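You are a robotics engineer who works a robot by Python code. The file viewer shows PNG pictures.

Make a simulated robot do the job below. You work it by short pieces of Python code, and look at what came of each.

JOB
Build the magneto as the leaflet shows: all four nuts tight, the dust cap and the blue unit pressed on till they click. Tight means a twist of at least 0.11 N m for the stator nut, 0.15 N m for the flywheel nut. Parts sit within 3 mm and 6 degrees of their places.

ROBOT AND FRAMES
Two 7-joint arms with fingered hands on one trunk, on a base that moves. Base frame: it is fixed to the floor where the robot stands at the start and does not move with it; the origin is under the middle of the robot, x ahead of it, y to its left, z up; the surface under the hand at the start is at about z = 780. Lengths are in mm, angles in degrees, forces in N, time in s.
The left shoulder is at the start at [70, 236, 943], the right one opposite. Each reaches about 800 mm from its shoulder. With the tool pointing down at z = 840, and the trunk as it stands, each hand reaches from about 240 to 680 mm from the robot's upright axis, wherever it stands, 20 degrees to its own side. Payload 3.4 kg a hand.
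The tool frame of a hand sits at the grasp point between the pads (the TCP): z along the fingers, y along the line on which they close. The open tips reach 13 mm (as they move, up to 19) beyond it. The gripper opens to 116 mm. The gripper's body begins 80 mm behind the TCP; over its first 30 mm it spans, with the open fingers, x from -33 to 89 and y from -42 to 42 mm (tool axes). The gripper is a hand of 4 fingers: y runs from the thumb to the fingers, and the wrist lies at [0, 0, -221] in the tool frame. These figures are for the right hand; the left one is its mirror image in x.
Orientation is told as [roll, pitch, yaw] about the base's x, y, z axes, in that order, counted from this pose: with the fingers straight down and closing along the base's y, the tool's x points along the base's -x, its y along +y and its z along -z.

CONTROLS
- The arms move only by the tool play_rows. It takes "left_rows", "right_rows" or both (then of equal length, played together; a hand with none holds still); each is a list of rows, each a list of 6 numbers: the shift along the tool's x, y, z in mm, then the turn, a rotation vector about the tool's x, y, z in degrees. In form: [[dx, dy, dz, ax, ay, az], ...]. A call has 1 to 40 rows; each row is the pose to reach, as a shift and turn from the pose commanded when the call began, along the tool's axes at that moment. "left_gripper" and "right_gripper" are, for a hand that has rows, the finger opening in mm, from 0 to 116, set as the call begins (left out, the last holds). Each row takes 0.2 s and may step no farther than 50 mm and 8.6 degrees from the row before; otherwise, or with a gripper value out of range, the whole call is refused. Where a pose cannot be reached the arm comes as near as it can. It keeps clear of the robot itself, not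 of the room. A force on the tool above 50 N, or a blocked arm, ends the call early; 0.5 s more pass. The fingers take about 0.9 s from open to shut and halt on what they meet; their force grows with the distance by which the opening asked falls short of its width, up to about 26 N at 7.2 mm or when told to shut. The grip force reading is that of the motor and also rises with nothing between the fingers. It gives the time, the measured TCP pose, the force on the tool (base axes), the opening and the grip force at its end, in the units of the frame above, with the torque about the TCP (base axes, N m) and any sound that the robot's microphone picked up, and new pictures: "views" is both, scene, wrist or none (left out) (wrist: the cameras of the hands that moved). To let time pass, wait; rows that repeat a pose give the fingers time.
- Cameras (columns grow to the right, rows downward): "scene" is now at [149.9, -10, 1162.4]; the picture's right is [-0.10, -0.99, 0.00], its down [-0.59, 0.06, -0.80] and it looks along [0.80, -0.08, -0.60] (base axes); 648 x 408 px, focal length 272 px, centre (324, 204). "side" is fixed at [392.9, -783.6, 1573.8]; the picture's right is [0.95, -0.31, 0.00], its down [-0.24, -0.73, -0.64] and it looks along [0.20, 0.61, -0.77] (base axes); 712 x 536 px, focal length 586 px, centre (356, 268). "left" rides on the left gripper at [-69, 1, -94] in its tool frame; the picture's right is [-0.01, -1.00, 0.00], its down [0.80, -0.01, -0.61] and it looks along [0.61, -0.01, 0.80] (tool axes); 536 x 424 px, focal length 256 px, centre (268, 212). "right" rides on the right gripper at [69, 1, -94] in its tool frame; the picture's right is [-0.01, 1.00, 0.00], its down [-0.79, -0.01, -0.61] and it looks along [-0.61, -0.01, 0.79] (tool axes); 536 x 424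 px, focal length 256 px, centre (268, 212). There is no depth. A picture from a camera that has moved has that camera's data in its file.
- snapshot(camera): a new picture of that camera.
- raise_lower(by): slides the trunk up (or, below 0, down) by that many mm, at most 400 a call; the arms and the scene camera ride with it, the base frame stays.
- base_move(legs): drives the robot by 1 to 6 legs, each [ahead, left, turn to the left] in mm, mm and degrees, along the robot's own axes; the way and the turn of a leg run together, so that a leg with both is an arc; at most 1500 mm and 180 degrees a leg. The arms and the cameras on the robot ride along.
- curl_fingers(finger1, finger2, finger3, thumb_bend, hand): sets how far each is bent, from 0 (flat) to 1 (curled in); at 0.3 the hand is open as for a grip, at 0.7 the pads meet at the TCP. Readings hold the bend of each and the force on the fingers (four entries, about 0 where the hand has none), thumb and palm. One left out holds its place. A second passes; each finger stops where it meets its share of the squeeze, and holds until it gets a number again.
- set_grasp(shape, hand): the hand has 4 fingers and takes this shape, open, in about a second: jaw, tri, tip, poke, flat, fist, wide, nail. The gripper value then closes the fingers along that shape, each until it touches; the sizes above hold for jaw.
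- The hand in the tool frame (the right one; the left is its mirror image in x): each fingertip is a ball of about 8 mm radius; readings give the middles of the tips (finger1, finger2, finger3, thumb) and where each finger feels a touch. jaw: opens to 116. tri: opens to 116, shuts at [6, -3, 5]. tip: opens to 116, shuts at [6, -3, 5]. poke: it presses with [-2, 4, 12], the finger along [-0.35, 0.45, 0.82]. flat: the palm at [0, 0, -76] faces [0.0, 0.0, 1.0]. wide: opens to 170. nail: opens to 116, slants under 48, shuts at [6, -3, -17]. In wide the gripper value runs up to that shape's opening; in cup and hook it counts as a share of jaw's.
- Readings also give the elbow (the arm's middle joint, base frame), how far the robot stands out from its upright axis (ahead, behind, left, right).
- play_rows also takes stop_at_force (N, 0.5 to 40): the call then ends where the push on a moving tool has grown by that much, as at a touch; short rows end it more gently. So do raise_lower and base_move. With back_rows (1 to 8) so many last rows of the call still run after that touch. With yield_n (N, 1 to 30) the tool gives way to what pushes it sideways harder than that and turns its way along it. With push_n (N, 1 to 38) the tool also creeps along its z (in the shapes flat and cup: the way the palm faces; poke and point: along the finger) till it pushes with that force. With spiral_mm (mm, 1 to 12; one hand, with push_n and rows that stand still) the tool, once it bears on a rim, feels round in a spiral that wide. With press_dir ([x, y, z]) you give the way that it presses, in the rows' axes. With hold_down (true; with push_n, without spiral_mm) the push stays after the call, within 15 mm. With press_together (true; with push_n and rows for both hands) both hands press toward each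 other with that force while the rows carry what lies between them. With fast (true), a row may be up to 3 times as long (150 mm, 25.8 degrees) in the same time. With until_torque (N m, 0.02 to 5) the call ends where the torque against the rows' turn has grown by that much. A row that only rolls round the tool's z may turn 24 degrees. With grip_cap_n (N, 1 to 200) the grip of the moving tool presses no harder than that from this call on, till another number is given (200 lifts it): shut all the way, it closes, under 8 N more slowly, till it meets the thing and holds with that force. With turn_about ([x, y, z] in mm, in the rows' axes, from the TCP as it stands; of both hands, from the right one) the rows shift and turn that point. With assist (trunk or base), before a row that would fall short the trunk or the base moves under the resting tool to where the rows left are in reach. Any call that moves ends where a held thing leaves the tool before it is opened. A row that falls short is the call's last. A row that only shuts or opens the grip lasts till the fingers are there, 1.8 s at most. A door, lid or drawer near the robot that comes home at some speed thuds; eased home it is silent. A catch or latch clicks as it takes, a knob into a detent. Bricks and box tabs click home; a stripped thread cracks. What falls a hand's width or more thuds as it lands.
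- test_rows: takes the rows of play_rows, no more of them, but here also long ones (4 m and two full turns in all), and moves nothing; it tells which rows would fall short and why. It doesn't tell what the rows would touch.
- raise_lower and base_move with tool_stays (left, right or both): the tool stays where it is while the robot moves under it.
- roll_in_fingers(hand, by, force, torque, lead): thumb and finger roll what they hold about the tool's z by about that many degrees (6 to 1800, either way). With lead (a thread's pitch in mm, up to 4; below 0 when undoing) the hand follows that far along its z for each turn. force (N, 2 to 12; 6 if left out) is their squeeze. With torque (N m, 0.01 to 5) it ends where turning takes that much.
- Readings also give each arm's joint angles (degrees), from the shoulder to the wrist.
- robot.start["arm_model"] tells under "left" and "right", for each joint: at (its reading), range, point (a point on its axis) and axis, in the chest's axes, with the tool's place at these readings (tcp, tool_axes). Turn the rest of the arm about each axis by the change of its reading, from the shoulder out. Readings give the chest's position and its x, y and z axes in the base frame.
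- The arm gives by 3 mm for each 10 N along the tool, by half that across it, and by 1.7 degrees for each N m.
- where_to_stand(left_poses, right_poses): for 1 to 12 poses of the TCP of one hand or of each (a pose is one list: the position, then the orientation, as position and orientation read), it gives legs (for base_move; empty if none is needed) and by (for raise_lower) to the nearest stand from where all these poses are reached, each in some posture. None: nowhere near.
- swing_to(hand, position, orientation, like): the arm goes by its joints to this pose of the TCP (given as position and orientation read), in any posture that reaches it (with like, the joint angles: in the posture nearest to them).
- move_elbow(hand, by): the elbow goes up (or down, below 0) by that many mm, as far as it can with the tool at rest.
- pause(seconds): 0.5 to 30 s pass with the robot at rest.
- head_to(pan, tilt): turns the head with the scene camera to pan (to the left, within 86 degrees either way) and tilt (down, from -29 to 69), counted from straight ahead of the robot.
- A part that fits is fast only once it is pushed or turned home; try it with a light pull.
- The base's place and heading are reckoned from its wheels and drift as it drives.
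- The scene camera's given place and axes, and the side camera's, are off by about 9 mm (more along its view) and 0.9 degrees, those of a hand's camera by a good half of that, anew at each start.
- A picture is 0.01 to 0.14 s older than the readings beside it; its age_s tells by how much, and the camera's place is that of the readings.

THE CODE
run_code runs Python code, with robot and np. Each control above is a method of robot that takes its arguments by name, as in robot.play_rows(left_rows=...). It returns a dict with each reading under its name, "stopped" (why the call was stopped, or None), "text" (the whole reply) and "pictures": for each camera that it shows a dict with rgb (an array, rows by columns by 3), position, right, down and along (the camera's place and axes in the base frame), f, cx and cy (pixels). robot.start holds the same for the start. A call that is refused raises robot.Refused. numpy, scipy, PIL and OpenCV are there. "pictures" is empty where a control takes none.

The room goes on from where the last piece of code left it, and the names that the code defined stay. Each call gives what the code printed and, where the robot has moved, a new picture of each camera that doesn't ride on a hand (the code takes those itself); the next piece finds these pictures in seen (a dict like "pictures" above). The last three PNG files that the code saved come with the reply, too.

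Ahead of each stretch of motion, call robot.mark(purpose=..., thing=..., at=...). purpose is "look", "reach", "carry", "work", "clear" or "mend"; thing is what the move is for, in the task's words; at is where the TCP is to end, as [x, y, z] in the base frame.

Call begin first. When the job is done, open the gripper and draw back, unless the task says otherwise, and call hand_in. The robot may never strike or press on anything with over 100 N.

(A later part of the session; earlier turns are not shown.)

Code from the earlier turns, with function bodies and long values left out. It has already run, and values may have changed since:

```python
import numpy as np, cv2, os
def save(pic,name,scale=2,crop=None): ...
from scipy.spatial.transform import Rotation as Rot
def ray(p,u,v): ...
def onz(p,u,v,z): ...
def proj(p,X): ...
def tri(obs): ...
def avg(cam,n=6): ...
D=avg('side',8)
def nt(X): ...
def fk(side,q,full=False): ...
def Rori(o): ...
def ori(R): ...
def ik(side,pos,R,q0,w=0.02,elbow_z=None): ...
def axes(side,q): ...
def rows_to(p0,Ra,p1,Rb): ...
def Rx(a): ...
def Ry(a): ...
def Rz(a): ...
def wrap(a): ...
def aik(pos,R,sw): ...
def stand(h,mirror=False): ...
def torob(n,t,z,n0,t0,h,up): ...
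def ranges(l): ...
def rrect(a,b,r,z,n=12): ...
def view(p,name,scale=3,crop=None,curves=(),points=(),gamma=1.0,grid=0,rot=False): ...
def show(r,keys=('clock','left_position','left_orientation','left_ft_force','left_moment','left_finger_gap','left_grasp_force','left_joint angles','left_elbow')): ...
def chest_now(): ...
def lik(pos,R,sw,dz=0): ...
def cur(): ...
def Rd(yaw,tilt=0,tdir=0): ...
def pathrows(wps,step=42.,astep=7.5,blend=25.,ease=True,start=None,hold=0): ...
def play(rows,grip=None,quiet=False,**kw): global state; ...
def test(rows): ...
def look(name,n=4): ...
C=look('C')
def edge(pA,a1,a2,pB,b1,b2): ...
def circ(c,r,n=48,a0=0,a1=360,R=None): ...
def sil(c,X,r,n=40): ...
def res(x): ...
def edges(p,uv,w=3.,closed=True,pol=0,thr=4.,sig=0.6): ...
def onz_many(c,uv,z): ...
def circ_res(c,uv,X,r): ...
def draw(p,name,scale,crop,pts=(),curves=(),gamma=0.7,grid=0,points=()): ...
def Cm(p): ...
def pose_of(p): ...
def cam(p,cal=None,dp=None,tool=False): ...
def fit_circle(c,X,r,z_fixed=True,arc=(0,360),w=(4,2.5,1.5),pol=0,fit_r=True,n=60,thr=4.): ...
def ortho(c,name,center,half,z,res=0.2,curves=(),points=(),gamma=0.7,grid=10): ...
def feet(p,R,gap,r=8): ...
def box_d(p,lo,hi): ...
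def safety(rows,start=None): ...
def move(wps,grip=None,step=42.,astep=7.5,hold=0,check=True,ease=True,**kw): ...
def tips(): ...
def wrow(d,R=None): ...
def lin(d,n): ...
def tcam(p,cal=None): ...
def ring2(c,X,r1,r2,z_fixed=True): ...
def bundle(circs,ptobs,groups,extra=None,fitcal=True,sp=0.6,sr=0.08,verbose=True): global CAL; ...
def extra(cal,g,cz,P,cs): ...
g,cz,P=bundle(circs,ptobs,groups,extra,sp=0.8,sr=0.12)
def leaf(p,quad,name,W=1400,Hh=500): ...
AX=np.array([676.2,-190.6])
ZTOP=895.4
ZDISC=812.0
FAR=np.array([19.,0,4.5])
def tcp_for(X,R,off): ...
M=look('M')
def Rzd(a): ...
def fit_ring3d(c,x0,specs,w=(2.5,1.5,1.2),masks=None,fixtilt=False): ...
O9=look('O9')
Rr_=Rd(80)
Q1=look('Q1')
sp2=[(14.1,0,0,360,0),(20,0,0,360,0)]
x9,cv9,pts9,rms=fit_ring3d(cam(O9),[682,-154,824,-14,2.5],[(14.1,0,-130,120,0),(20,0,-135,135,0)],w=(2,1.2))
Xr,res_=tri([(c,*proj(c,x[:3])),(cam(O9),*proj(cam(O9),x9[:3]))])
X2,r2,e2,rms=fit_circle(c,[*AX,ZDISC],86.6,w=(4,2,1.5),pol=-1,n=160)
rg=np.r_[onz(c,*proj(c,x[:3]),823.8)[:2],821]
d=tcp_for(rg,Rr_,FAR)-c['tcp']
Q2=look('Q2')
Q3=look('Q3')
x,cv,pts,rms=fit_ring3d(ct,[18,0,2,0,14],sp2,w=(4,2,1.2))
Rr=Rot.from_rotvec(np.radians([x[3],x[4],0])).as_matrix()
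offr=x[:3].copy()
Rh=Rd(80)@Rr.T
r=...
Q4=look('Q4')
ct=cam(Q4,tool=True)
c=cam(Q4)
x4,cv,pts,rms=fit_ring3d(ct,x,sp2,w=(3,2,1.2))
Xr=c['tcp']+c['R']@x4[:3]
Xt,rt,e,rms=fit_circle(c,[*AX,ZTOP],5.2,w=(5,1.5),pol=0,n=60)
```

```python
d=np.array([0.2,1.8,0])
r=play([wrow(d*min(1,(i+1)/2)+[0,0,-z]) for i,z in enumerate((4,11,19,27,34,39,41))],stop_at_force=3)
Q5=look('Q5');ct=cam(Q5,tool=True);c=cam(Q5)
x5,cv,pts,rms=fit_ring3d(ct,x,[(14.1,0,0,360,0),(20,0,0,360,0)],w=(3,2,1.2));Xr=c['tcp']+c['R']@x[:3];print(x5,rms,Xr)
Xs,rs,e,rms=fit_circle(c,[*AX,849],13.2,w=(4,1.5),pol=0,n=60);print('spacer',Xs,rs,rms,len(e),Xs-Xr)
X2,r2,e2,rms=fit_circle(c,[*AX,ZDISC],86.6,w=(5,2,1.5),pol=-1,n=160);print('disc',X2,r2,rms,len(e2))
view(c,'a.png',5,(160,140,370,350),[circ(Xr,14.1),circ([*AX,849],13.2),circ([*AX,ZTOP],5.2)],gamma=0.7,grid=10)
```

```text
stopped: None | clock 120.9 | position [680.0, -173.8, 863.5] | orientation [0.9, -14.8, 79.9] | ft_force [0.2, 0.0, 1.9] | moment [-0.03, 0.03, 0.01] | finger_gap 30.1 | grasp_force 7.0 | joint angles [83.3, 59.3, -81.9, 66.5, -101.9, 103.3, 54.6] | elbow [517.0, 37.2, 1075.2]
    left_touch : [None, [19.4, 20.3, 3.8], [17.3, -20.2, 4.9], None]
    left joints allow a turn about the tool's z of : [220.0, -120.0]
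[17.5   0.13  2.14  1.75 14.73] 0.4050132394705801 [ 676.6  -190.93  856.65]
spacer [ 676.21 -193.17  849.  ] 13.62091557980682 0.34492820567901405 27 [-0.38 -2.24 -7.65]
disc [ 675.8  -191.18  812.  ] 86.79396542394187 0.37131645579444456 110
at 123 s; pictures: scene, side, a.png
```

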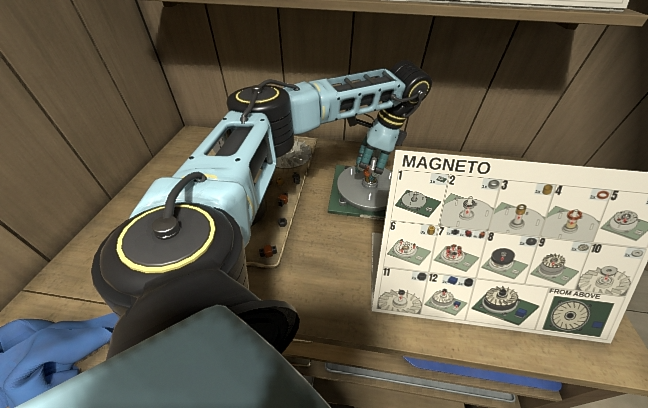

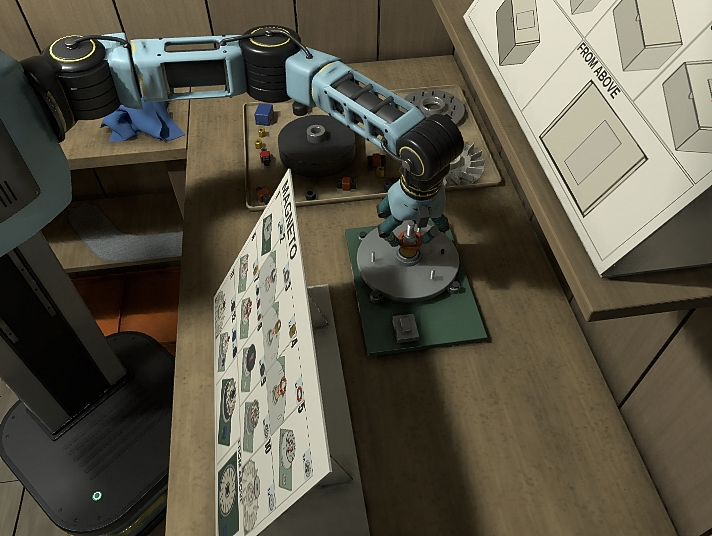

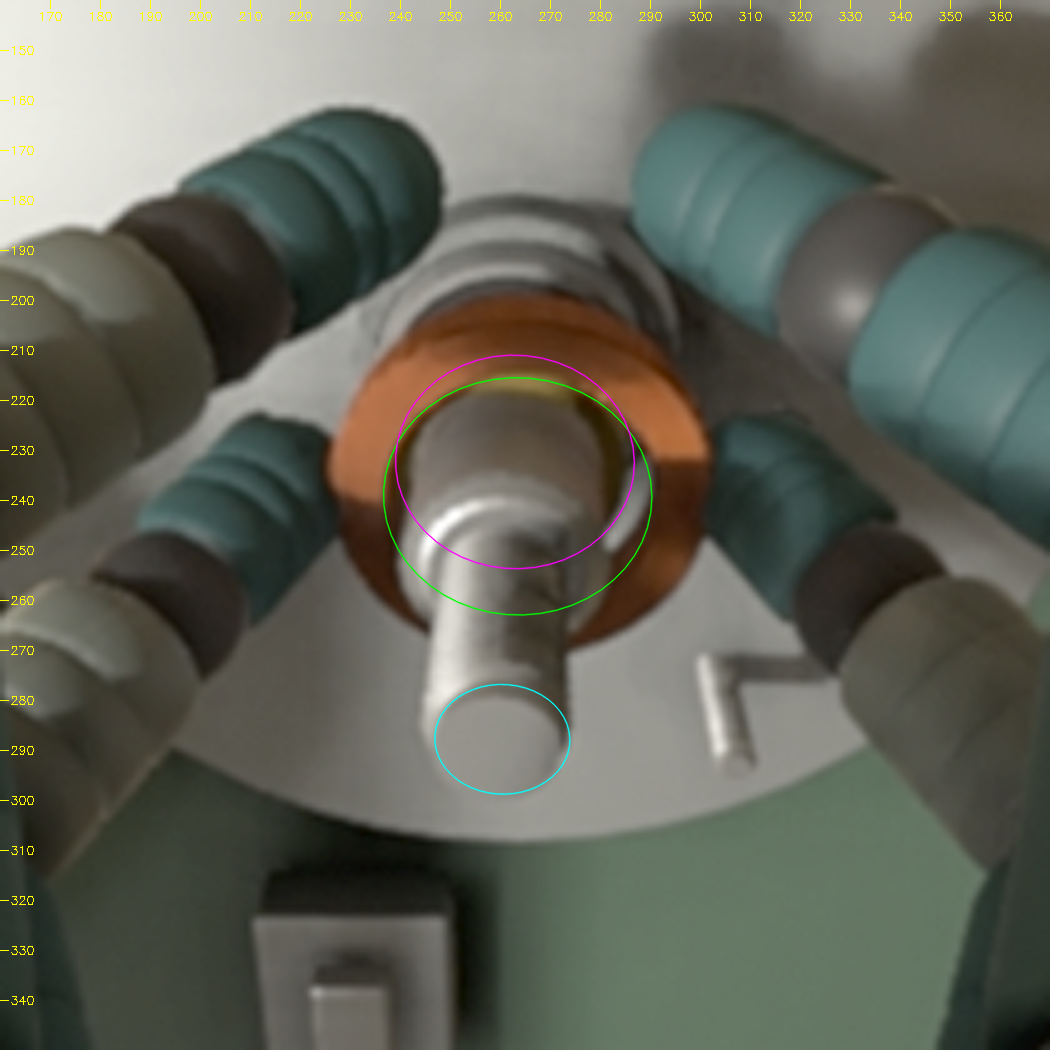

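```python
d=np.array([-0.8,-0.2,0])
r=play([wrow(d*min(1,(i+1)/2)+[0,0,-z]) for i,z in enumerate((0.5,1.5,3,5,8,12,16,19,21,23,25))],stop_at_force=3.5)
Q6=look('Q6');ct=cam(Q6,tool=True);c=cam(Q6)
x6,cv,pts,rms=fit_ring3d(ct,x5,[(14.1,0,90,270,0),(20,0,0,360,0)],w=(3,2,1.2));print(x6,rms,c['tcp']+c['R']@x6[:3])
draw(ct,'a.png',5,(160,140,370,350),pts,cv,gamma=0.7,grid=10)
```

```text
stopped: stopped in row 5 (left hand): the force on the tool changed by as much as was asked; the commanded pose now lies on the row's line, as far along as the tool got | clock 126.8 | position [678.2, -173.8, 864.0] | orientation [0.9, -14.7, 79.9] | ft_force [1.0, 0.4, 2.1] | moment [-0.06, 0.04, -0.01] | finger_gap 30.1 | grasp_force 7.8 | joint angles [83.1, 59.5, -81.7, 67.0, -101.8, 103.2, 54.9] | elbow [520.2, 36.7, 1078.9]
    left_touch : [None, [17.9, 19.1, 3.7], [16.3, -20.8, 5.4], None]
    left joints allow a turn about the tool's z of : [220.0, -120.0]
    stopped in row 5 (left hand) : the force on the tool changed by as much as was asked; the commanded pose now lies on the row's line, as far along as the tool got
[17.61 -0.57  1.94  0.73 15.7 ] 0.34926524712361406 [ 676.25 -190.8   856.81]
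at 129 s; pictures: scene, side, a.png
```

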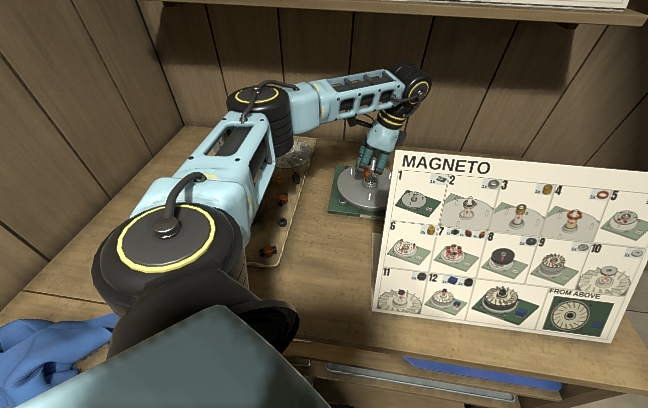

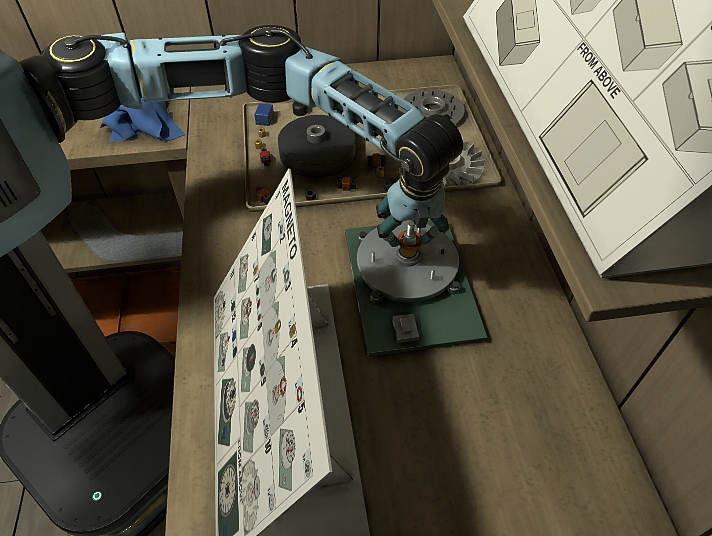

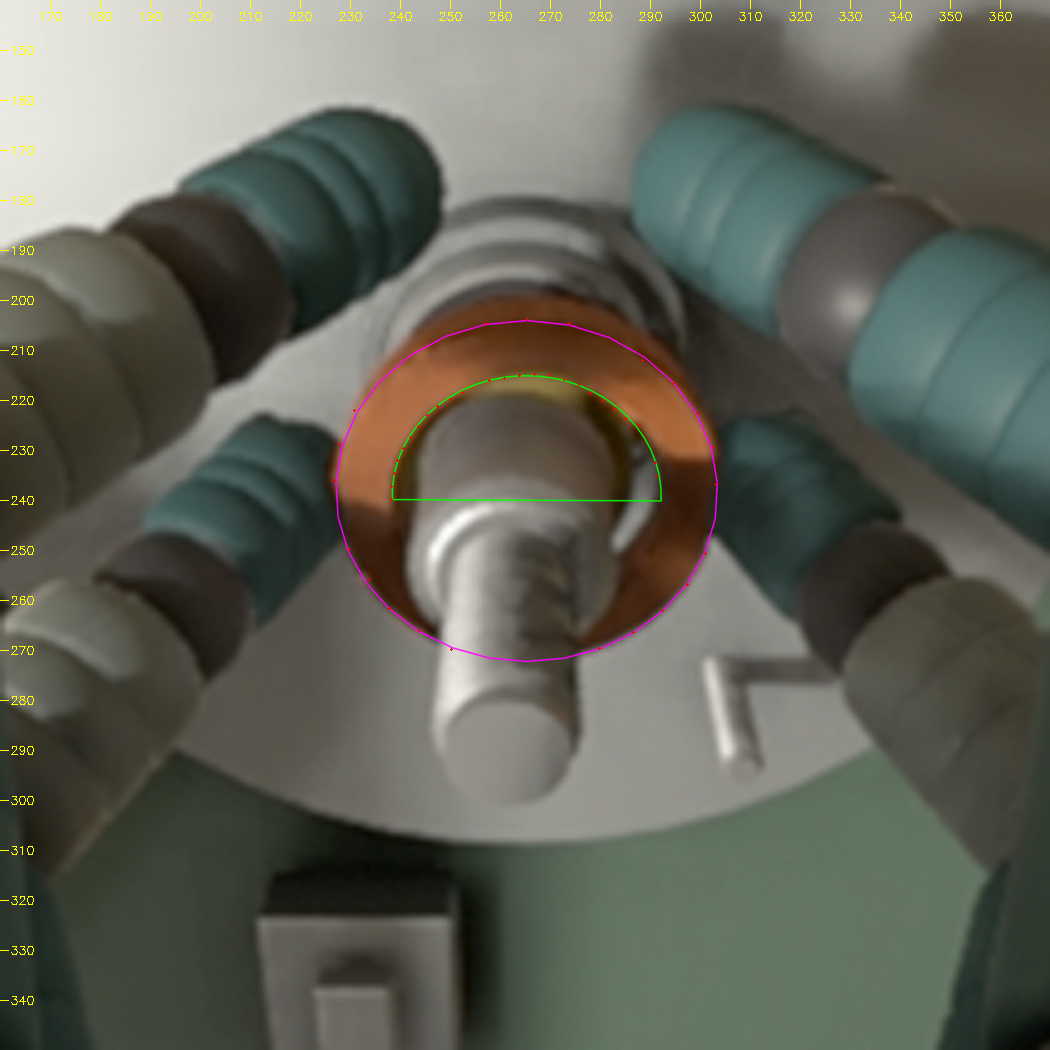

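```python
d=np.array([-0.7,0.0,0])
r=play([wrow([0,0,2]),wrow(d+[0,0,2.5]),wrow(d+[0,0,2.5])]+[wrow(d+[0,0,-z]) for z in (-1,0.5,2,4,7,11,15,18,20,22,24,26)],stop_at_force=5)
Q7=look('Q7');ct=cam(Q7,tool=True);c=cam(Q7)
x7,cv,pts,rms=fit_ring3d(ct,x5,[(14.1,0,90,270,0),(20,0,0,360,0)],w=(3,2,1.2));print(x7,rms,c['tcp']+c['R']@x7[:3])
draw(ct,'a.png',5,(160,140,370,350),pts,cv,gamma=0.7,grid=10)
```

```text
stopped: stopped in row 15 (left hand): the force on the tool changed by as much as was asked; the commanded pose now lies on the row's line, as far along as the tool got | clock 134.9 | position [677.8, -175.3, 842.4] | orientation [0.8, -14.7, 79.9] | ft_force [0.7, 0.4, 1.1] | moment [-0.03, -0.05, -0.01] | finger_gap 29.8 | grasp_force 7.1 | joint angles [80.8, 59.1, -82.1, 66.6, -102.0, 100.5, 55.3] | elbow [521.4, 38.2, 1066.9]
    left_touch : [None, [18.4, 18.3, 5.1], [18.0, -19.7, 5.3], None]
    left joints allow a turn about the tool's z of : [220.0, -120.0]
    stopped in row 15 (left hand) : the force on the tool changed by as much as was asked; the commanded pose now lies on the row's line, as far along as the tool got
[16.72 -0.03  0.99  2.86 11.93] 0.425196843987979 [ 674.95 -191.11  836.84]
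at 137 s; pictures: scene, side, a.png
```

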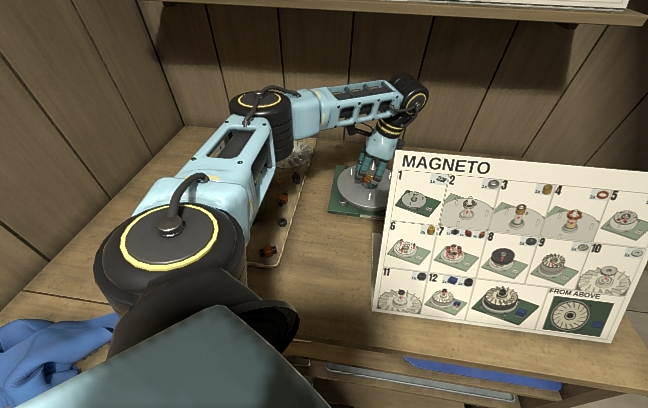

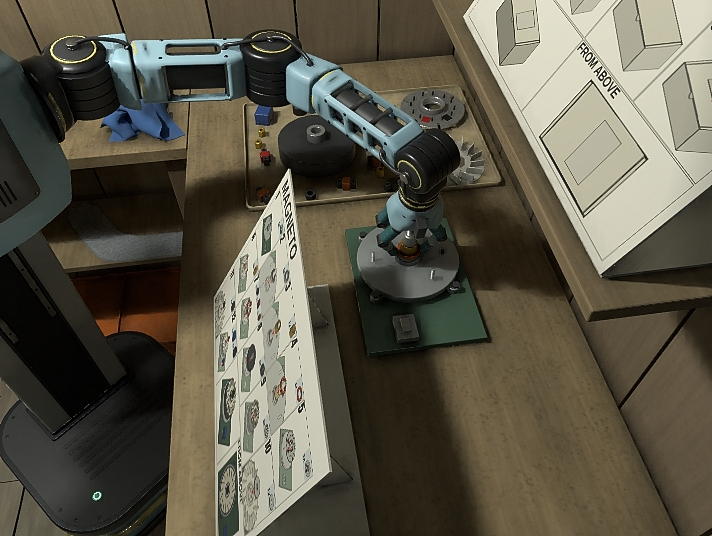

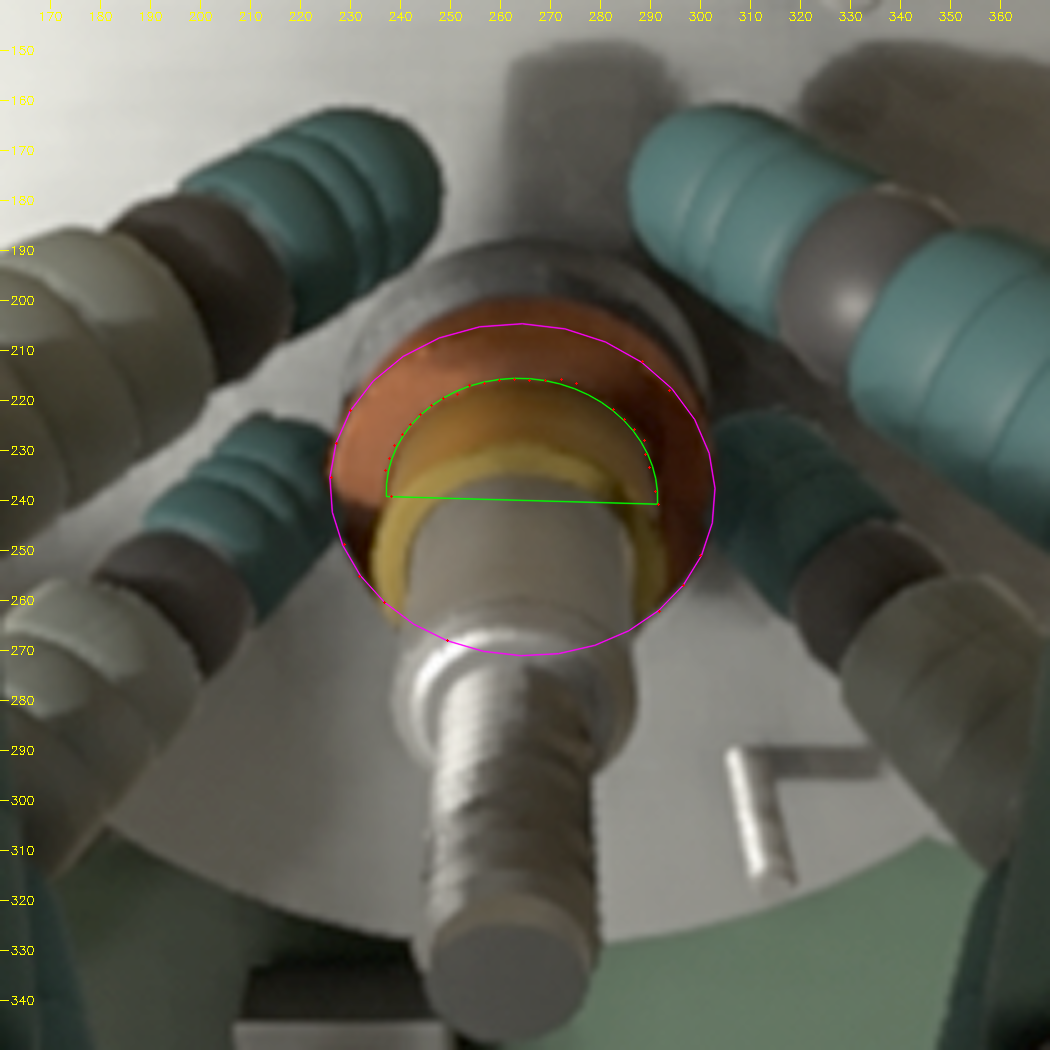

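```python
p0,Rc=cur()
robot.mark(purpose='clear',thing='orange ring',at=[p0[0],p0[1],924])
r=play([[0]*6],grip=64,quiet=True)
Rst=Rd(18,34,18);st=np.array([894,208,800.])
r=move([(p0+[0,0,25],Rc,25),(p0+[0,4,80],Rc)])
Q8=look('Q8');c=cam(Q8);view(c,'b.png',3,(90,30,440,330),[circ([*AX,836],20)],gamma=0.7)
robot.mark(purpose='reach',thing='stator',at=tcp_for(st,Rst,FAR).tolist())
r=move([((705,-100,920),Rd(65,14,60)),((830,120,900),Rd(32,27,25)),(tcp_for(st+[0,0,35],Rst,FAR),Rst,30)])
ST1=look('ST1');c=cam(ST1)
view(c,'a.png',2.8,None,[circ([894,208,790],73),circ([894,208,803],27.5)],gamma=0.8)
```

```text
stopped: None | clock 140.2 | position [677.3, -169.2, 925.8] | orientation [0.9, -14.7, 79.9] | ft_force [-0.6, 0.1, 0.5] | moment [0.0, 0.01, 0.03] | finger_gap 63.6 | grasp_force 0.1 | joint angles [89.0, 60.2, -79.1, 68.1, -102.3, 111.5, 53.9] | elbow [521.2, 40.4, 1094.2]
    left joints allow a turn about the tool's z of : [220.0, -120.0]
stopped: None | clock 143.6 | position [907.4, 211.0, 847.6] | orientation [0.1, -34.5, 18.1] | ft_force [1.2, 0.5, -0.5] | moment [0.0, 0.04, 0.0] | finger_gap 63.7 | grasp_force 0.1 | joint angles [77.6, 93.3, -95.1, 45.4, -97.3, 48.5, -53.2] | elbow [485.6, 191.0, 1083.6]
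    left joints allow a turn about the tool's z of : [110.0, -220.0]
at 144 s; pictures: scene, side, b.png, a.png
```

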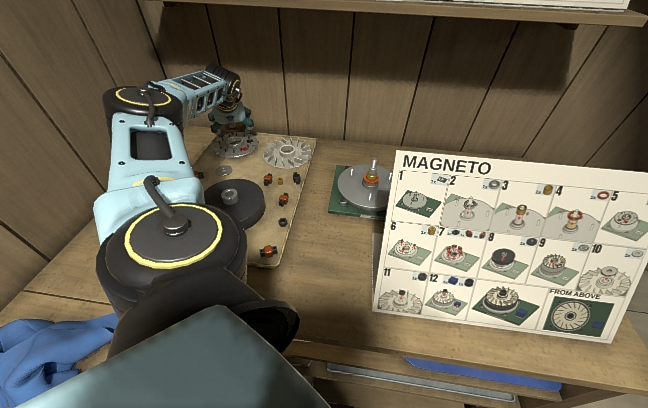

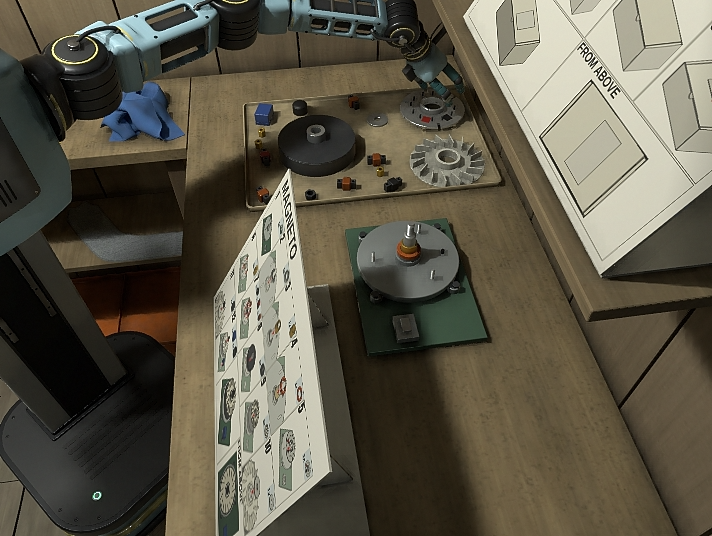

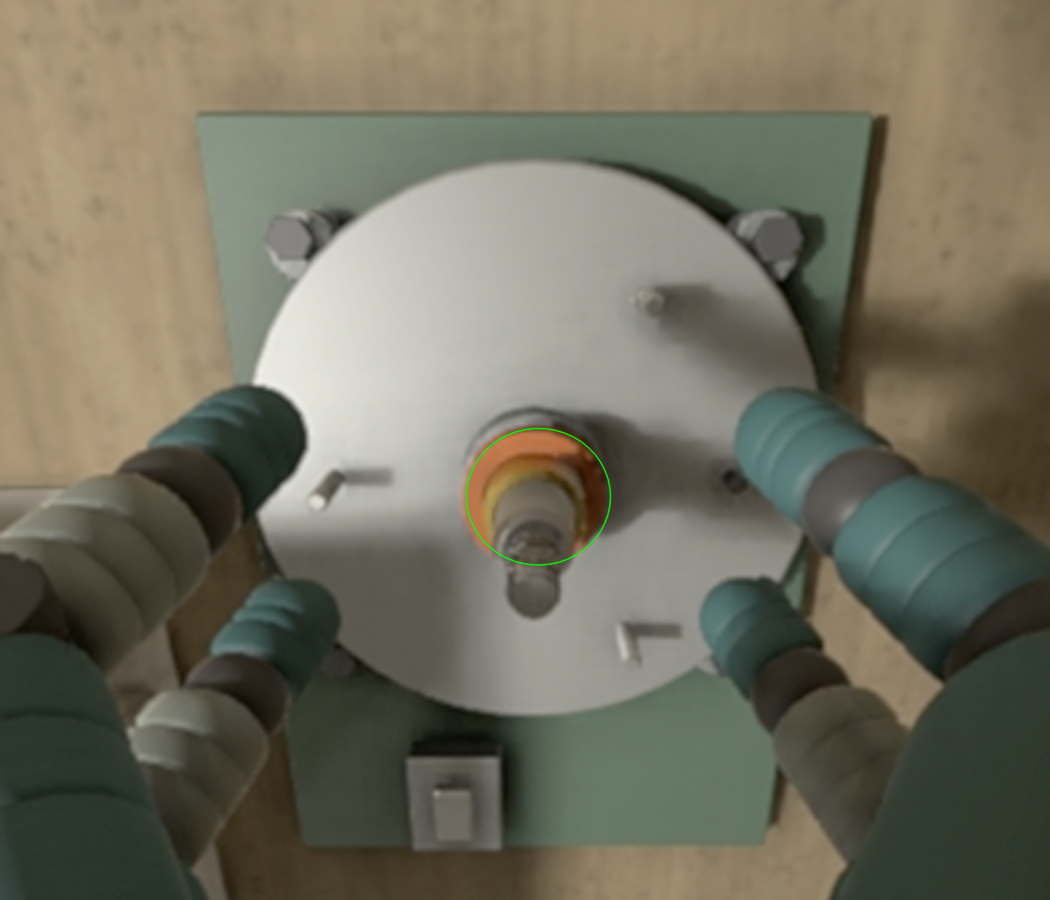

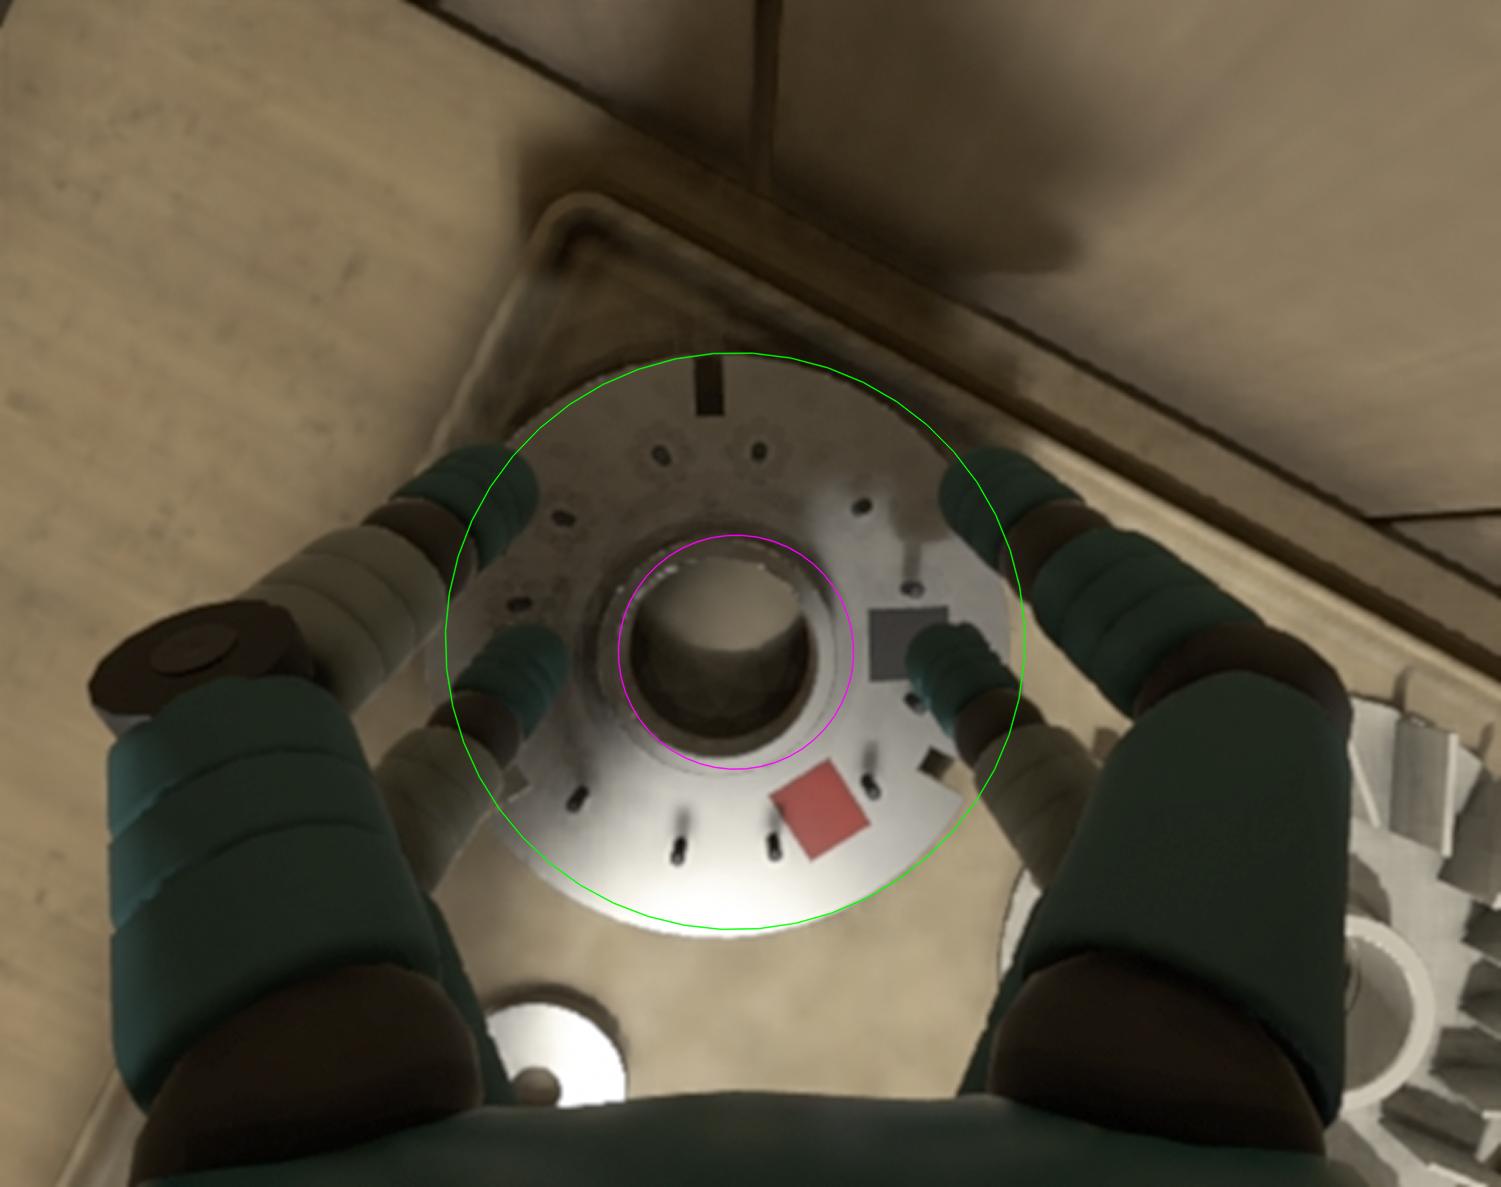

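```python
c=cam(ST1);cM=cam(M)
redST=[(770,795),(829,759),(871,824),(811,861)];redM=[(1165,431),(1236,406),(1240,472),(1174,497)]
for a,b in zip(redST,[redM[0],redM[1],redM[2],redM[3]]): print(tri([(c,a[0]/2.8,a[1]/2.8),(cM,b[0]/2.5,b[1]/2.5)]))
ortho(c,'a.png',(893,211),85,792,0.15,grid=10,gamma=0.6)
view(cM,'b.png',6,(340,0,536,230),gamma=0.8,grid=10)
```

```text
(array([862.75, 189.24, 796.13]), array([0.41, 0.41]))
(array([875.64, 178.21, 796.24]), array([0.31, 0.31]))
(array([863.5 , 163.22, 795.77]), array([0.52, 0.52]))
(array([850.46, 174.63, 796.86]), array([0.45, 0.45]))
at 144 s; pictures: a.png, b.png
```

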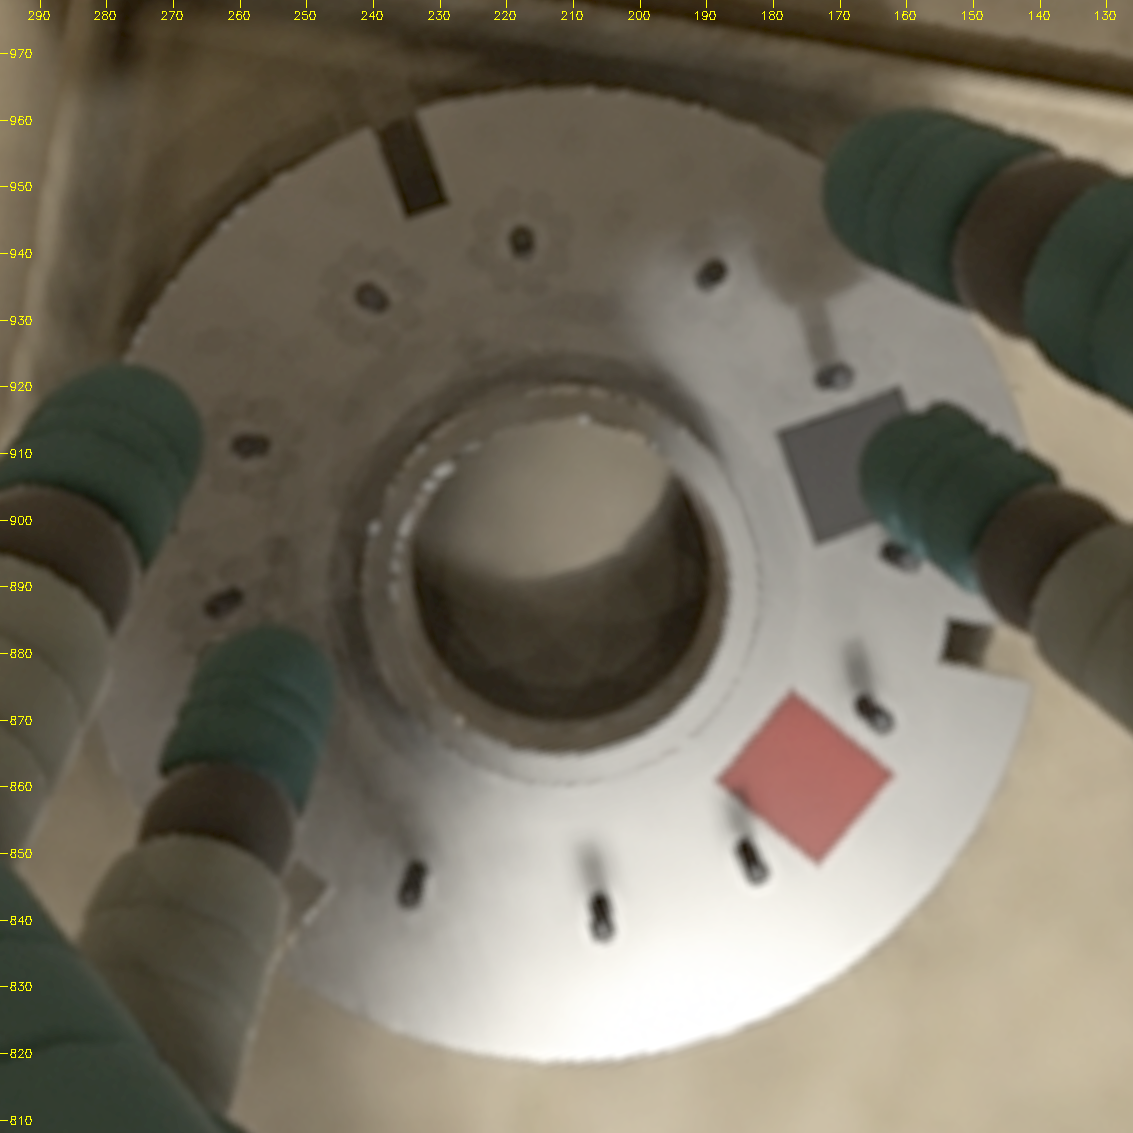

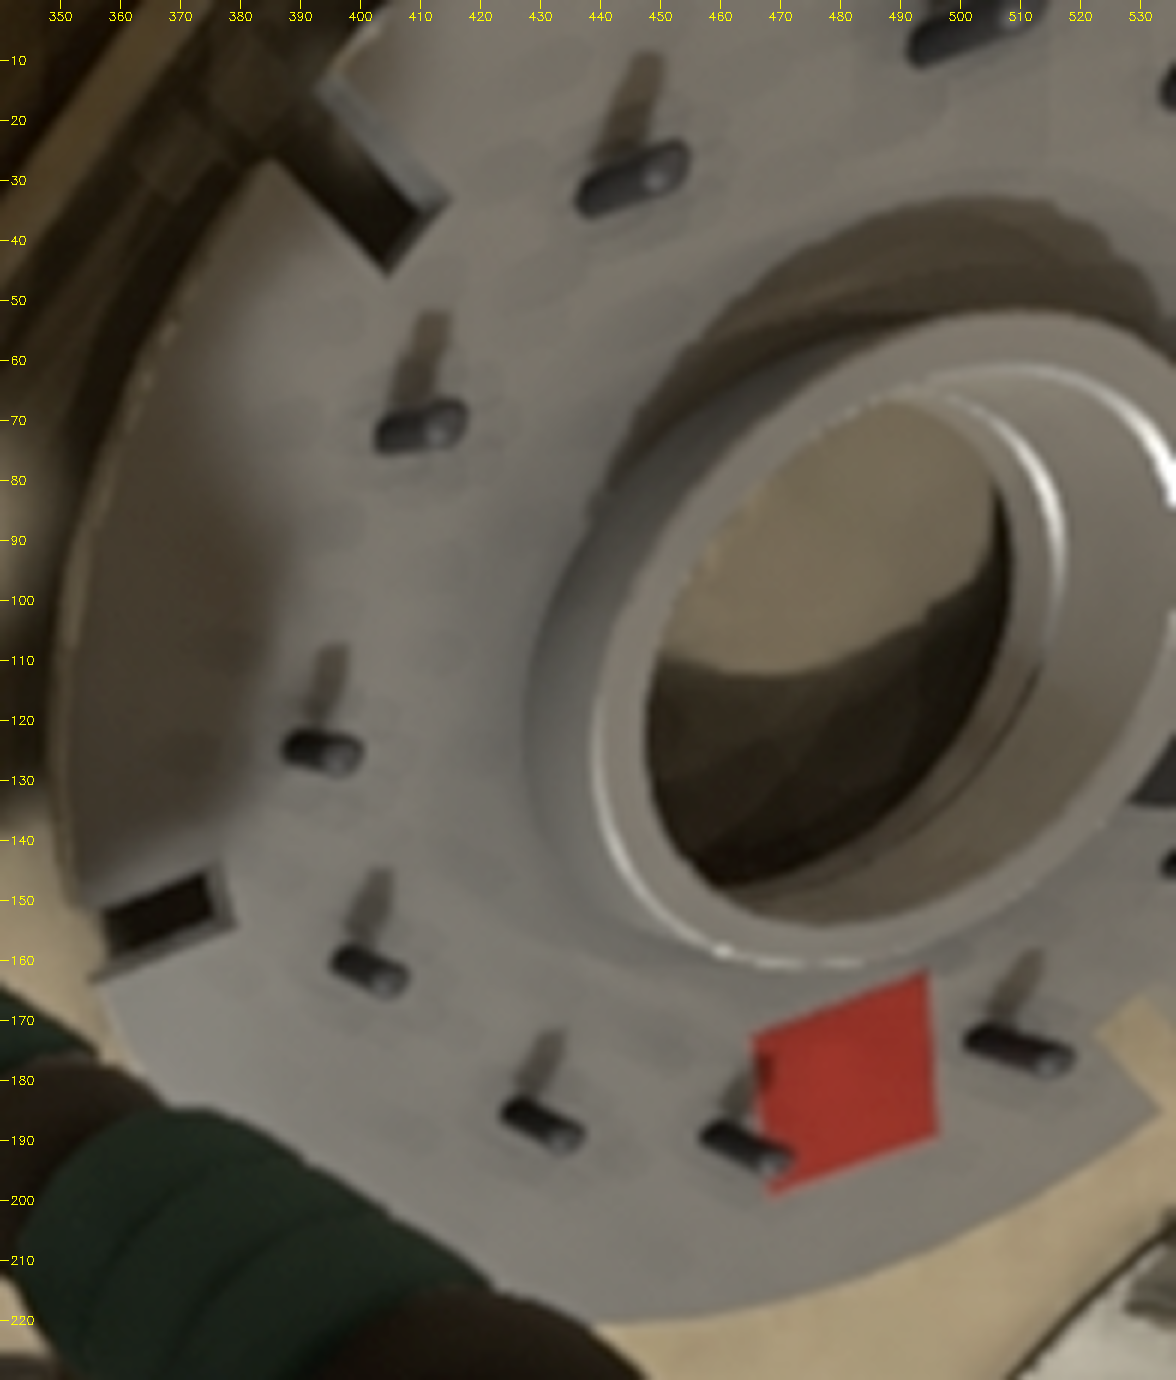

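```python
c=cam(ST1);cM=cam(M);zp=796
Xs,rs,e,rms=fit_circle(c,[892.5,212,zp],71.5,w=(3,1.5),pol=0,n=160);print('rim',Xs,rs,rms,len(e))
XM,rM,e,rms=fit_circle(cM,Xs,rs,w=(4,1.5),pol=0,n=160,fit_r=False);print('rim M',XM,rM,rms,len(e))
for z in (806,808,810):
    Xh,rh,e,rms=fit_circle(cM,[*XM[:2],z],27.2,w=(4,1.5),pol=0,n=80);print('hub M',Xh,rh,rms,len(e))
    Xh,rh,e,rms=fit_circle(c,[*Xs[:2],z],22.8,w=(2,1.2),pol=0,n=80);print('   hub in',Xh,rh,rms,len(e))
def o2w(u,v,center,half,res,z): return np.array([center[0]+half-v*res,center[1]+half-u*res,z])
def o2px(c,u,v,center=(893,211),half=85,res=0.15,z=792): return proj(c,o2w(u,v,center,half,res,z))
for nm,(u,v),(a,b) in (('pin154',(410,897),(567,1136)),('pin188',(602,930),(773,1160)),('p248',(882,722),(1053,1060)),('p92',(216,607),(441,430))):
    pass
print('pin tops',tri([(c,*o2px(c,410,897)),(cM,340+393/6,982/6)]),tri([(c,*o2px(c,602,930)),(cM,340+567/6,1136/6)]),tri([(c,*o2px(c,882,722)),(cM,340+1053/6,1060/6)]))
for nm,pts in dict(s18=[(408,217),(447,203),(376,128),(415,112)],s258=[(949,618),(940,664)]).items():
    Q=np.array([onz(c,*o2px(c,u,v),zp) for u,v in pts]);d=Q[:,:2]-Xs[:2];print(nm,np.linalg.norm(d,axis=1),np.degrees(np.arctan2(d[:,1],d[:,0])),np.linalg.norm(Q[0]-Q[1]))
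for nm,pts in dict(s78=[(387,277),(450,201)],s138=[(218,865),(236,925)]).items():
    Q=np.array([onz(cM,340+u/6,v/6,zp) for u,v in pts]);d=Q[:,:2]-XM[:2];print(nm,np.linalg.norm(d,axis=1),np.degrees(np.arctan2(d[:,1],d[:,0])),np.linalg.norm(Q[0]-Q[1]))
view(cam(C),'a.png',8,(470,0,536,130),[circ(XM,rs),circ(XM-[0,0,5],rs),circ([*XM[:2],783.5],rs)],gamma=0.6)
view(D,'b.png',12,(392,80,478,140),gamma=0.7)
```

```text
rim [892.4  211.92 796.  ] 71.2947294209519 0.2852811540378227 96
rim M [892.86 213.09 796.  ] 71.2947294209519 0.22668759176075592 41
hub M [893.06 210.69 806.  ] 27.354336974758006 0.2715450450068658 63
   hub in [891.82 211.78 806.  ] 23.170252860833653 0.17219435451849802 48
hub M [892.37 212.19 808.  ] 26.97959972527735 0.2665175058208212 63
   hub in [892.1  211.79 808.  ] 22.878544351167914 0.16442477517502077 48
hub M [891.69 213.71 810.  ] 26.611735680025685 0.2788813500945872 63
   hub in [892.38 211.85 810.  ] 22.615213193332135 0.15954320881810458 48
pin tops (array([849.31, 233.02, 805.84]), array([0.32, 0.32])) (array([844.78, 206.55, 805.49]), array([0.5, 0.5])) (array([873.3 , 167.5 , 804.55]), array([0.47, 0.47]))
s18 [56.95 56.91 70.8  71.05] [23.17 17.05 22.5  17.51] 6.075502192142366
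s258 [57.28 57.14] [ -96.45 -103.34] 6.8724574996949235
s78 [55.3  55.25] [83.79 76.55] 6.98072291457759
s138 [56.01 55.83] [137.77 144.57] 6.634240624345976
at 144 s; pictures: a.png, b.png
```

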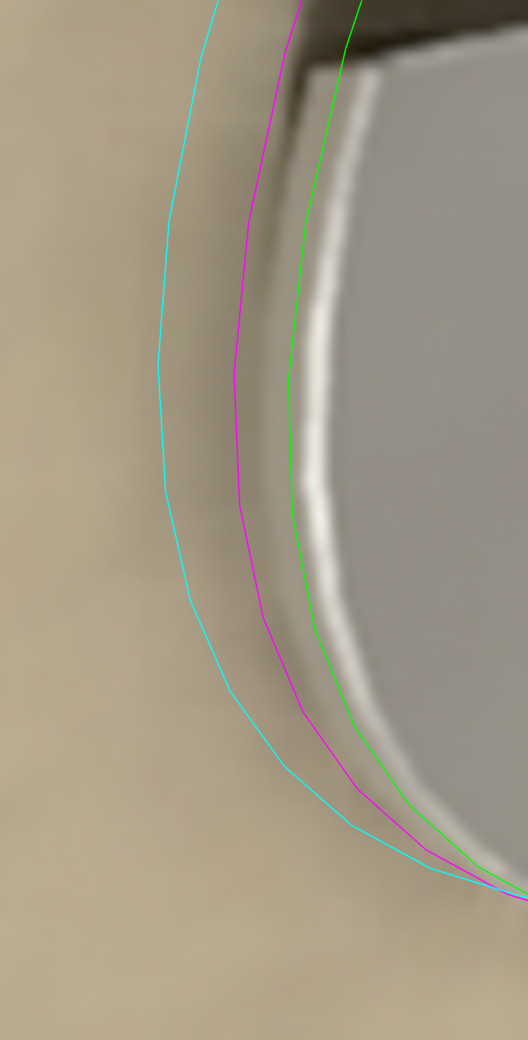

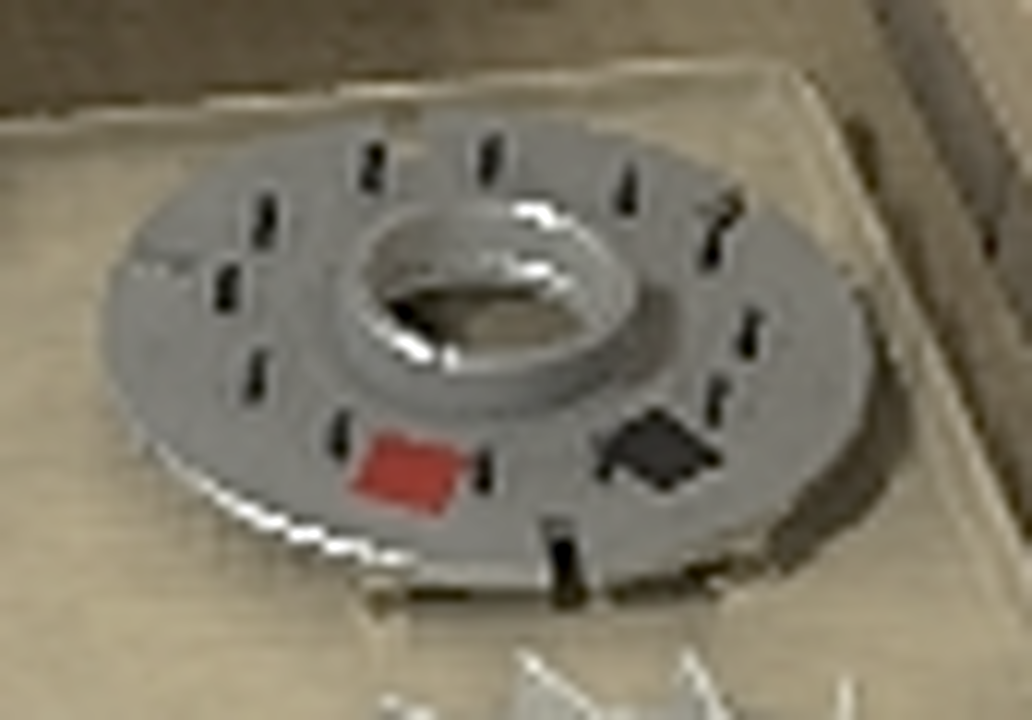

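```python
Rst=Rd(20,34,20);st=np.array([892.4,211.9,806.0])
dp=cur()[0]-cam(ST1)['tcp'];FAR2=np.array([19,0,4.0])
tg=tcp_for(st,Rst,FAR2)+dp
rows=pathrows([(tg+[0,0,14],Rst,9),(tg+[0,0,3],Rst,5),(tg+[0,0,-1.5],Rst,2)],ease=False);print(test(rows))
r=play(rows,stop_at_force=2.5)
ST2=look('ST2');c=cam(ST2);print(tips())
Xs,rs,e,rms=fit_circle(c,[892.4,211.9,zp],71.3,w=(3,1.5),pol=0,n=160);print('rim',Xs,rs,rms,len(e))
print('tips world',[c['tcp']+c['R']@t for t in tips()[1:3]],'pinch mid',c['tcp']+c['R']@FAR2)
view(c,'a.png',3.5,(100,80,440,400),[circ(Xs,rs),circ(Xs+[0,0,13],26.8)]+[sil(c,c['tcp']+c['R']@t,8) for t in tips()],gamma=0.7)
```

```text
every row is in reach
stopped: stopped in row 7 (left hand): the force on the tool changed by as much as was asked; the commanded pose now lies on the row's line, as far along as the tool got | clock 145.7 | position [904.1, 216.3, 820.1] | orientation [-0.1, -33.5, 19.8] | ft_force [-0.5, 0.2, 1.0] | moment [0.05, 0.03, 0.0] | finger_gap 63.7 | grasp_force 0.1 | joint angles [73.9, 91.0, -98.5, 42.3, -91.8, 45.0, -52.1] | elbow [493.0, 183.8, 1081.7]
    left_touch : [None, [23.2, 43.6, 12.7], None, None]
    left joints allow a turn about the tool's z of : [120.0, -220.0]
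    stopped in row 7 (left hand) : the force on the tool changed by as much as was asked; the commanded pose now lies on the row's line, as far along as the tool got
[[-19.1  39.6   5.1]
 [ 19.9  40.7   5.7]
 [ 18.9 -39.9   5.9]
 [-18.4 -40.    4.1]]
rim [891.61 212.52 796.  ] 71.10647292750907 0.2760046719371445 93
tips world [array([877.6 , 250.33, 805.06]), array([905.72, 174.79, 805.52])] pinch mid [891.17 211.96 807.01]
at 146 s; pictures: scene, side, a.png
```

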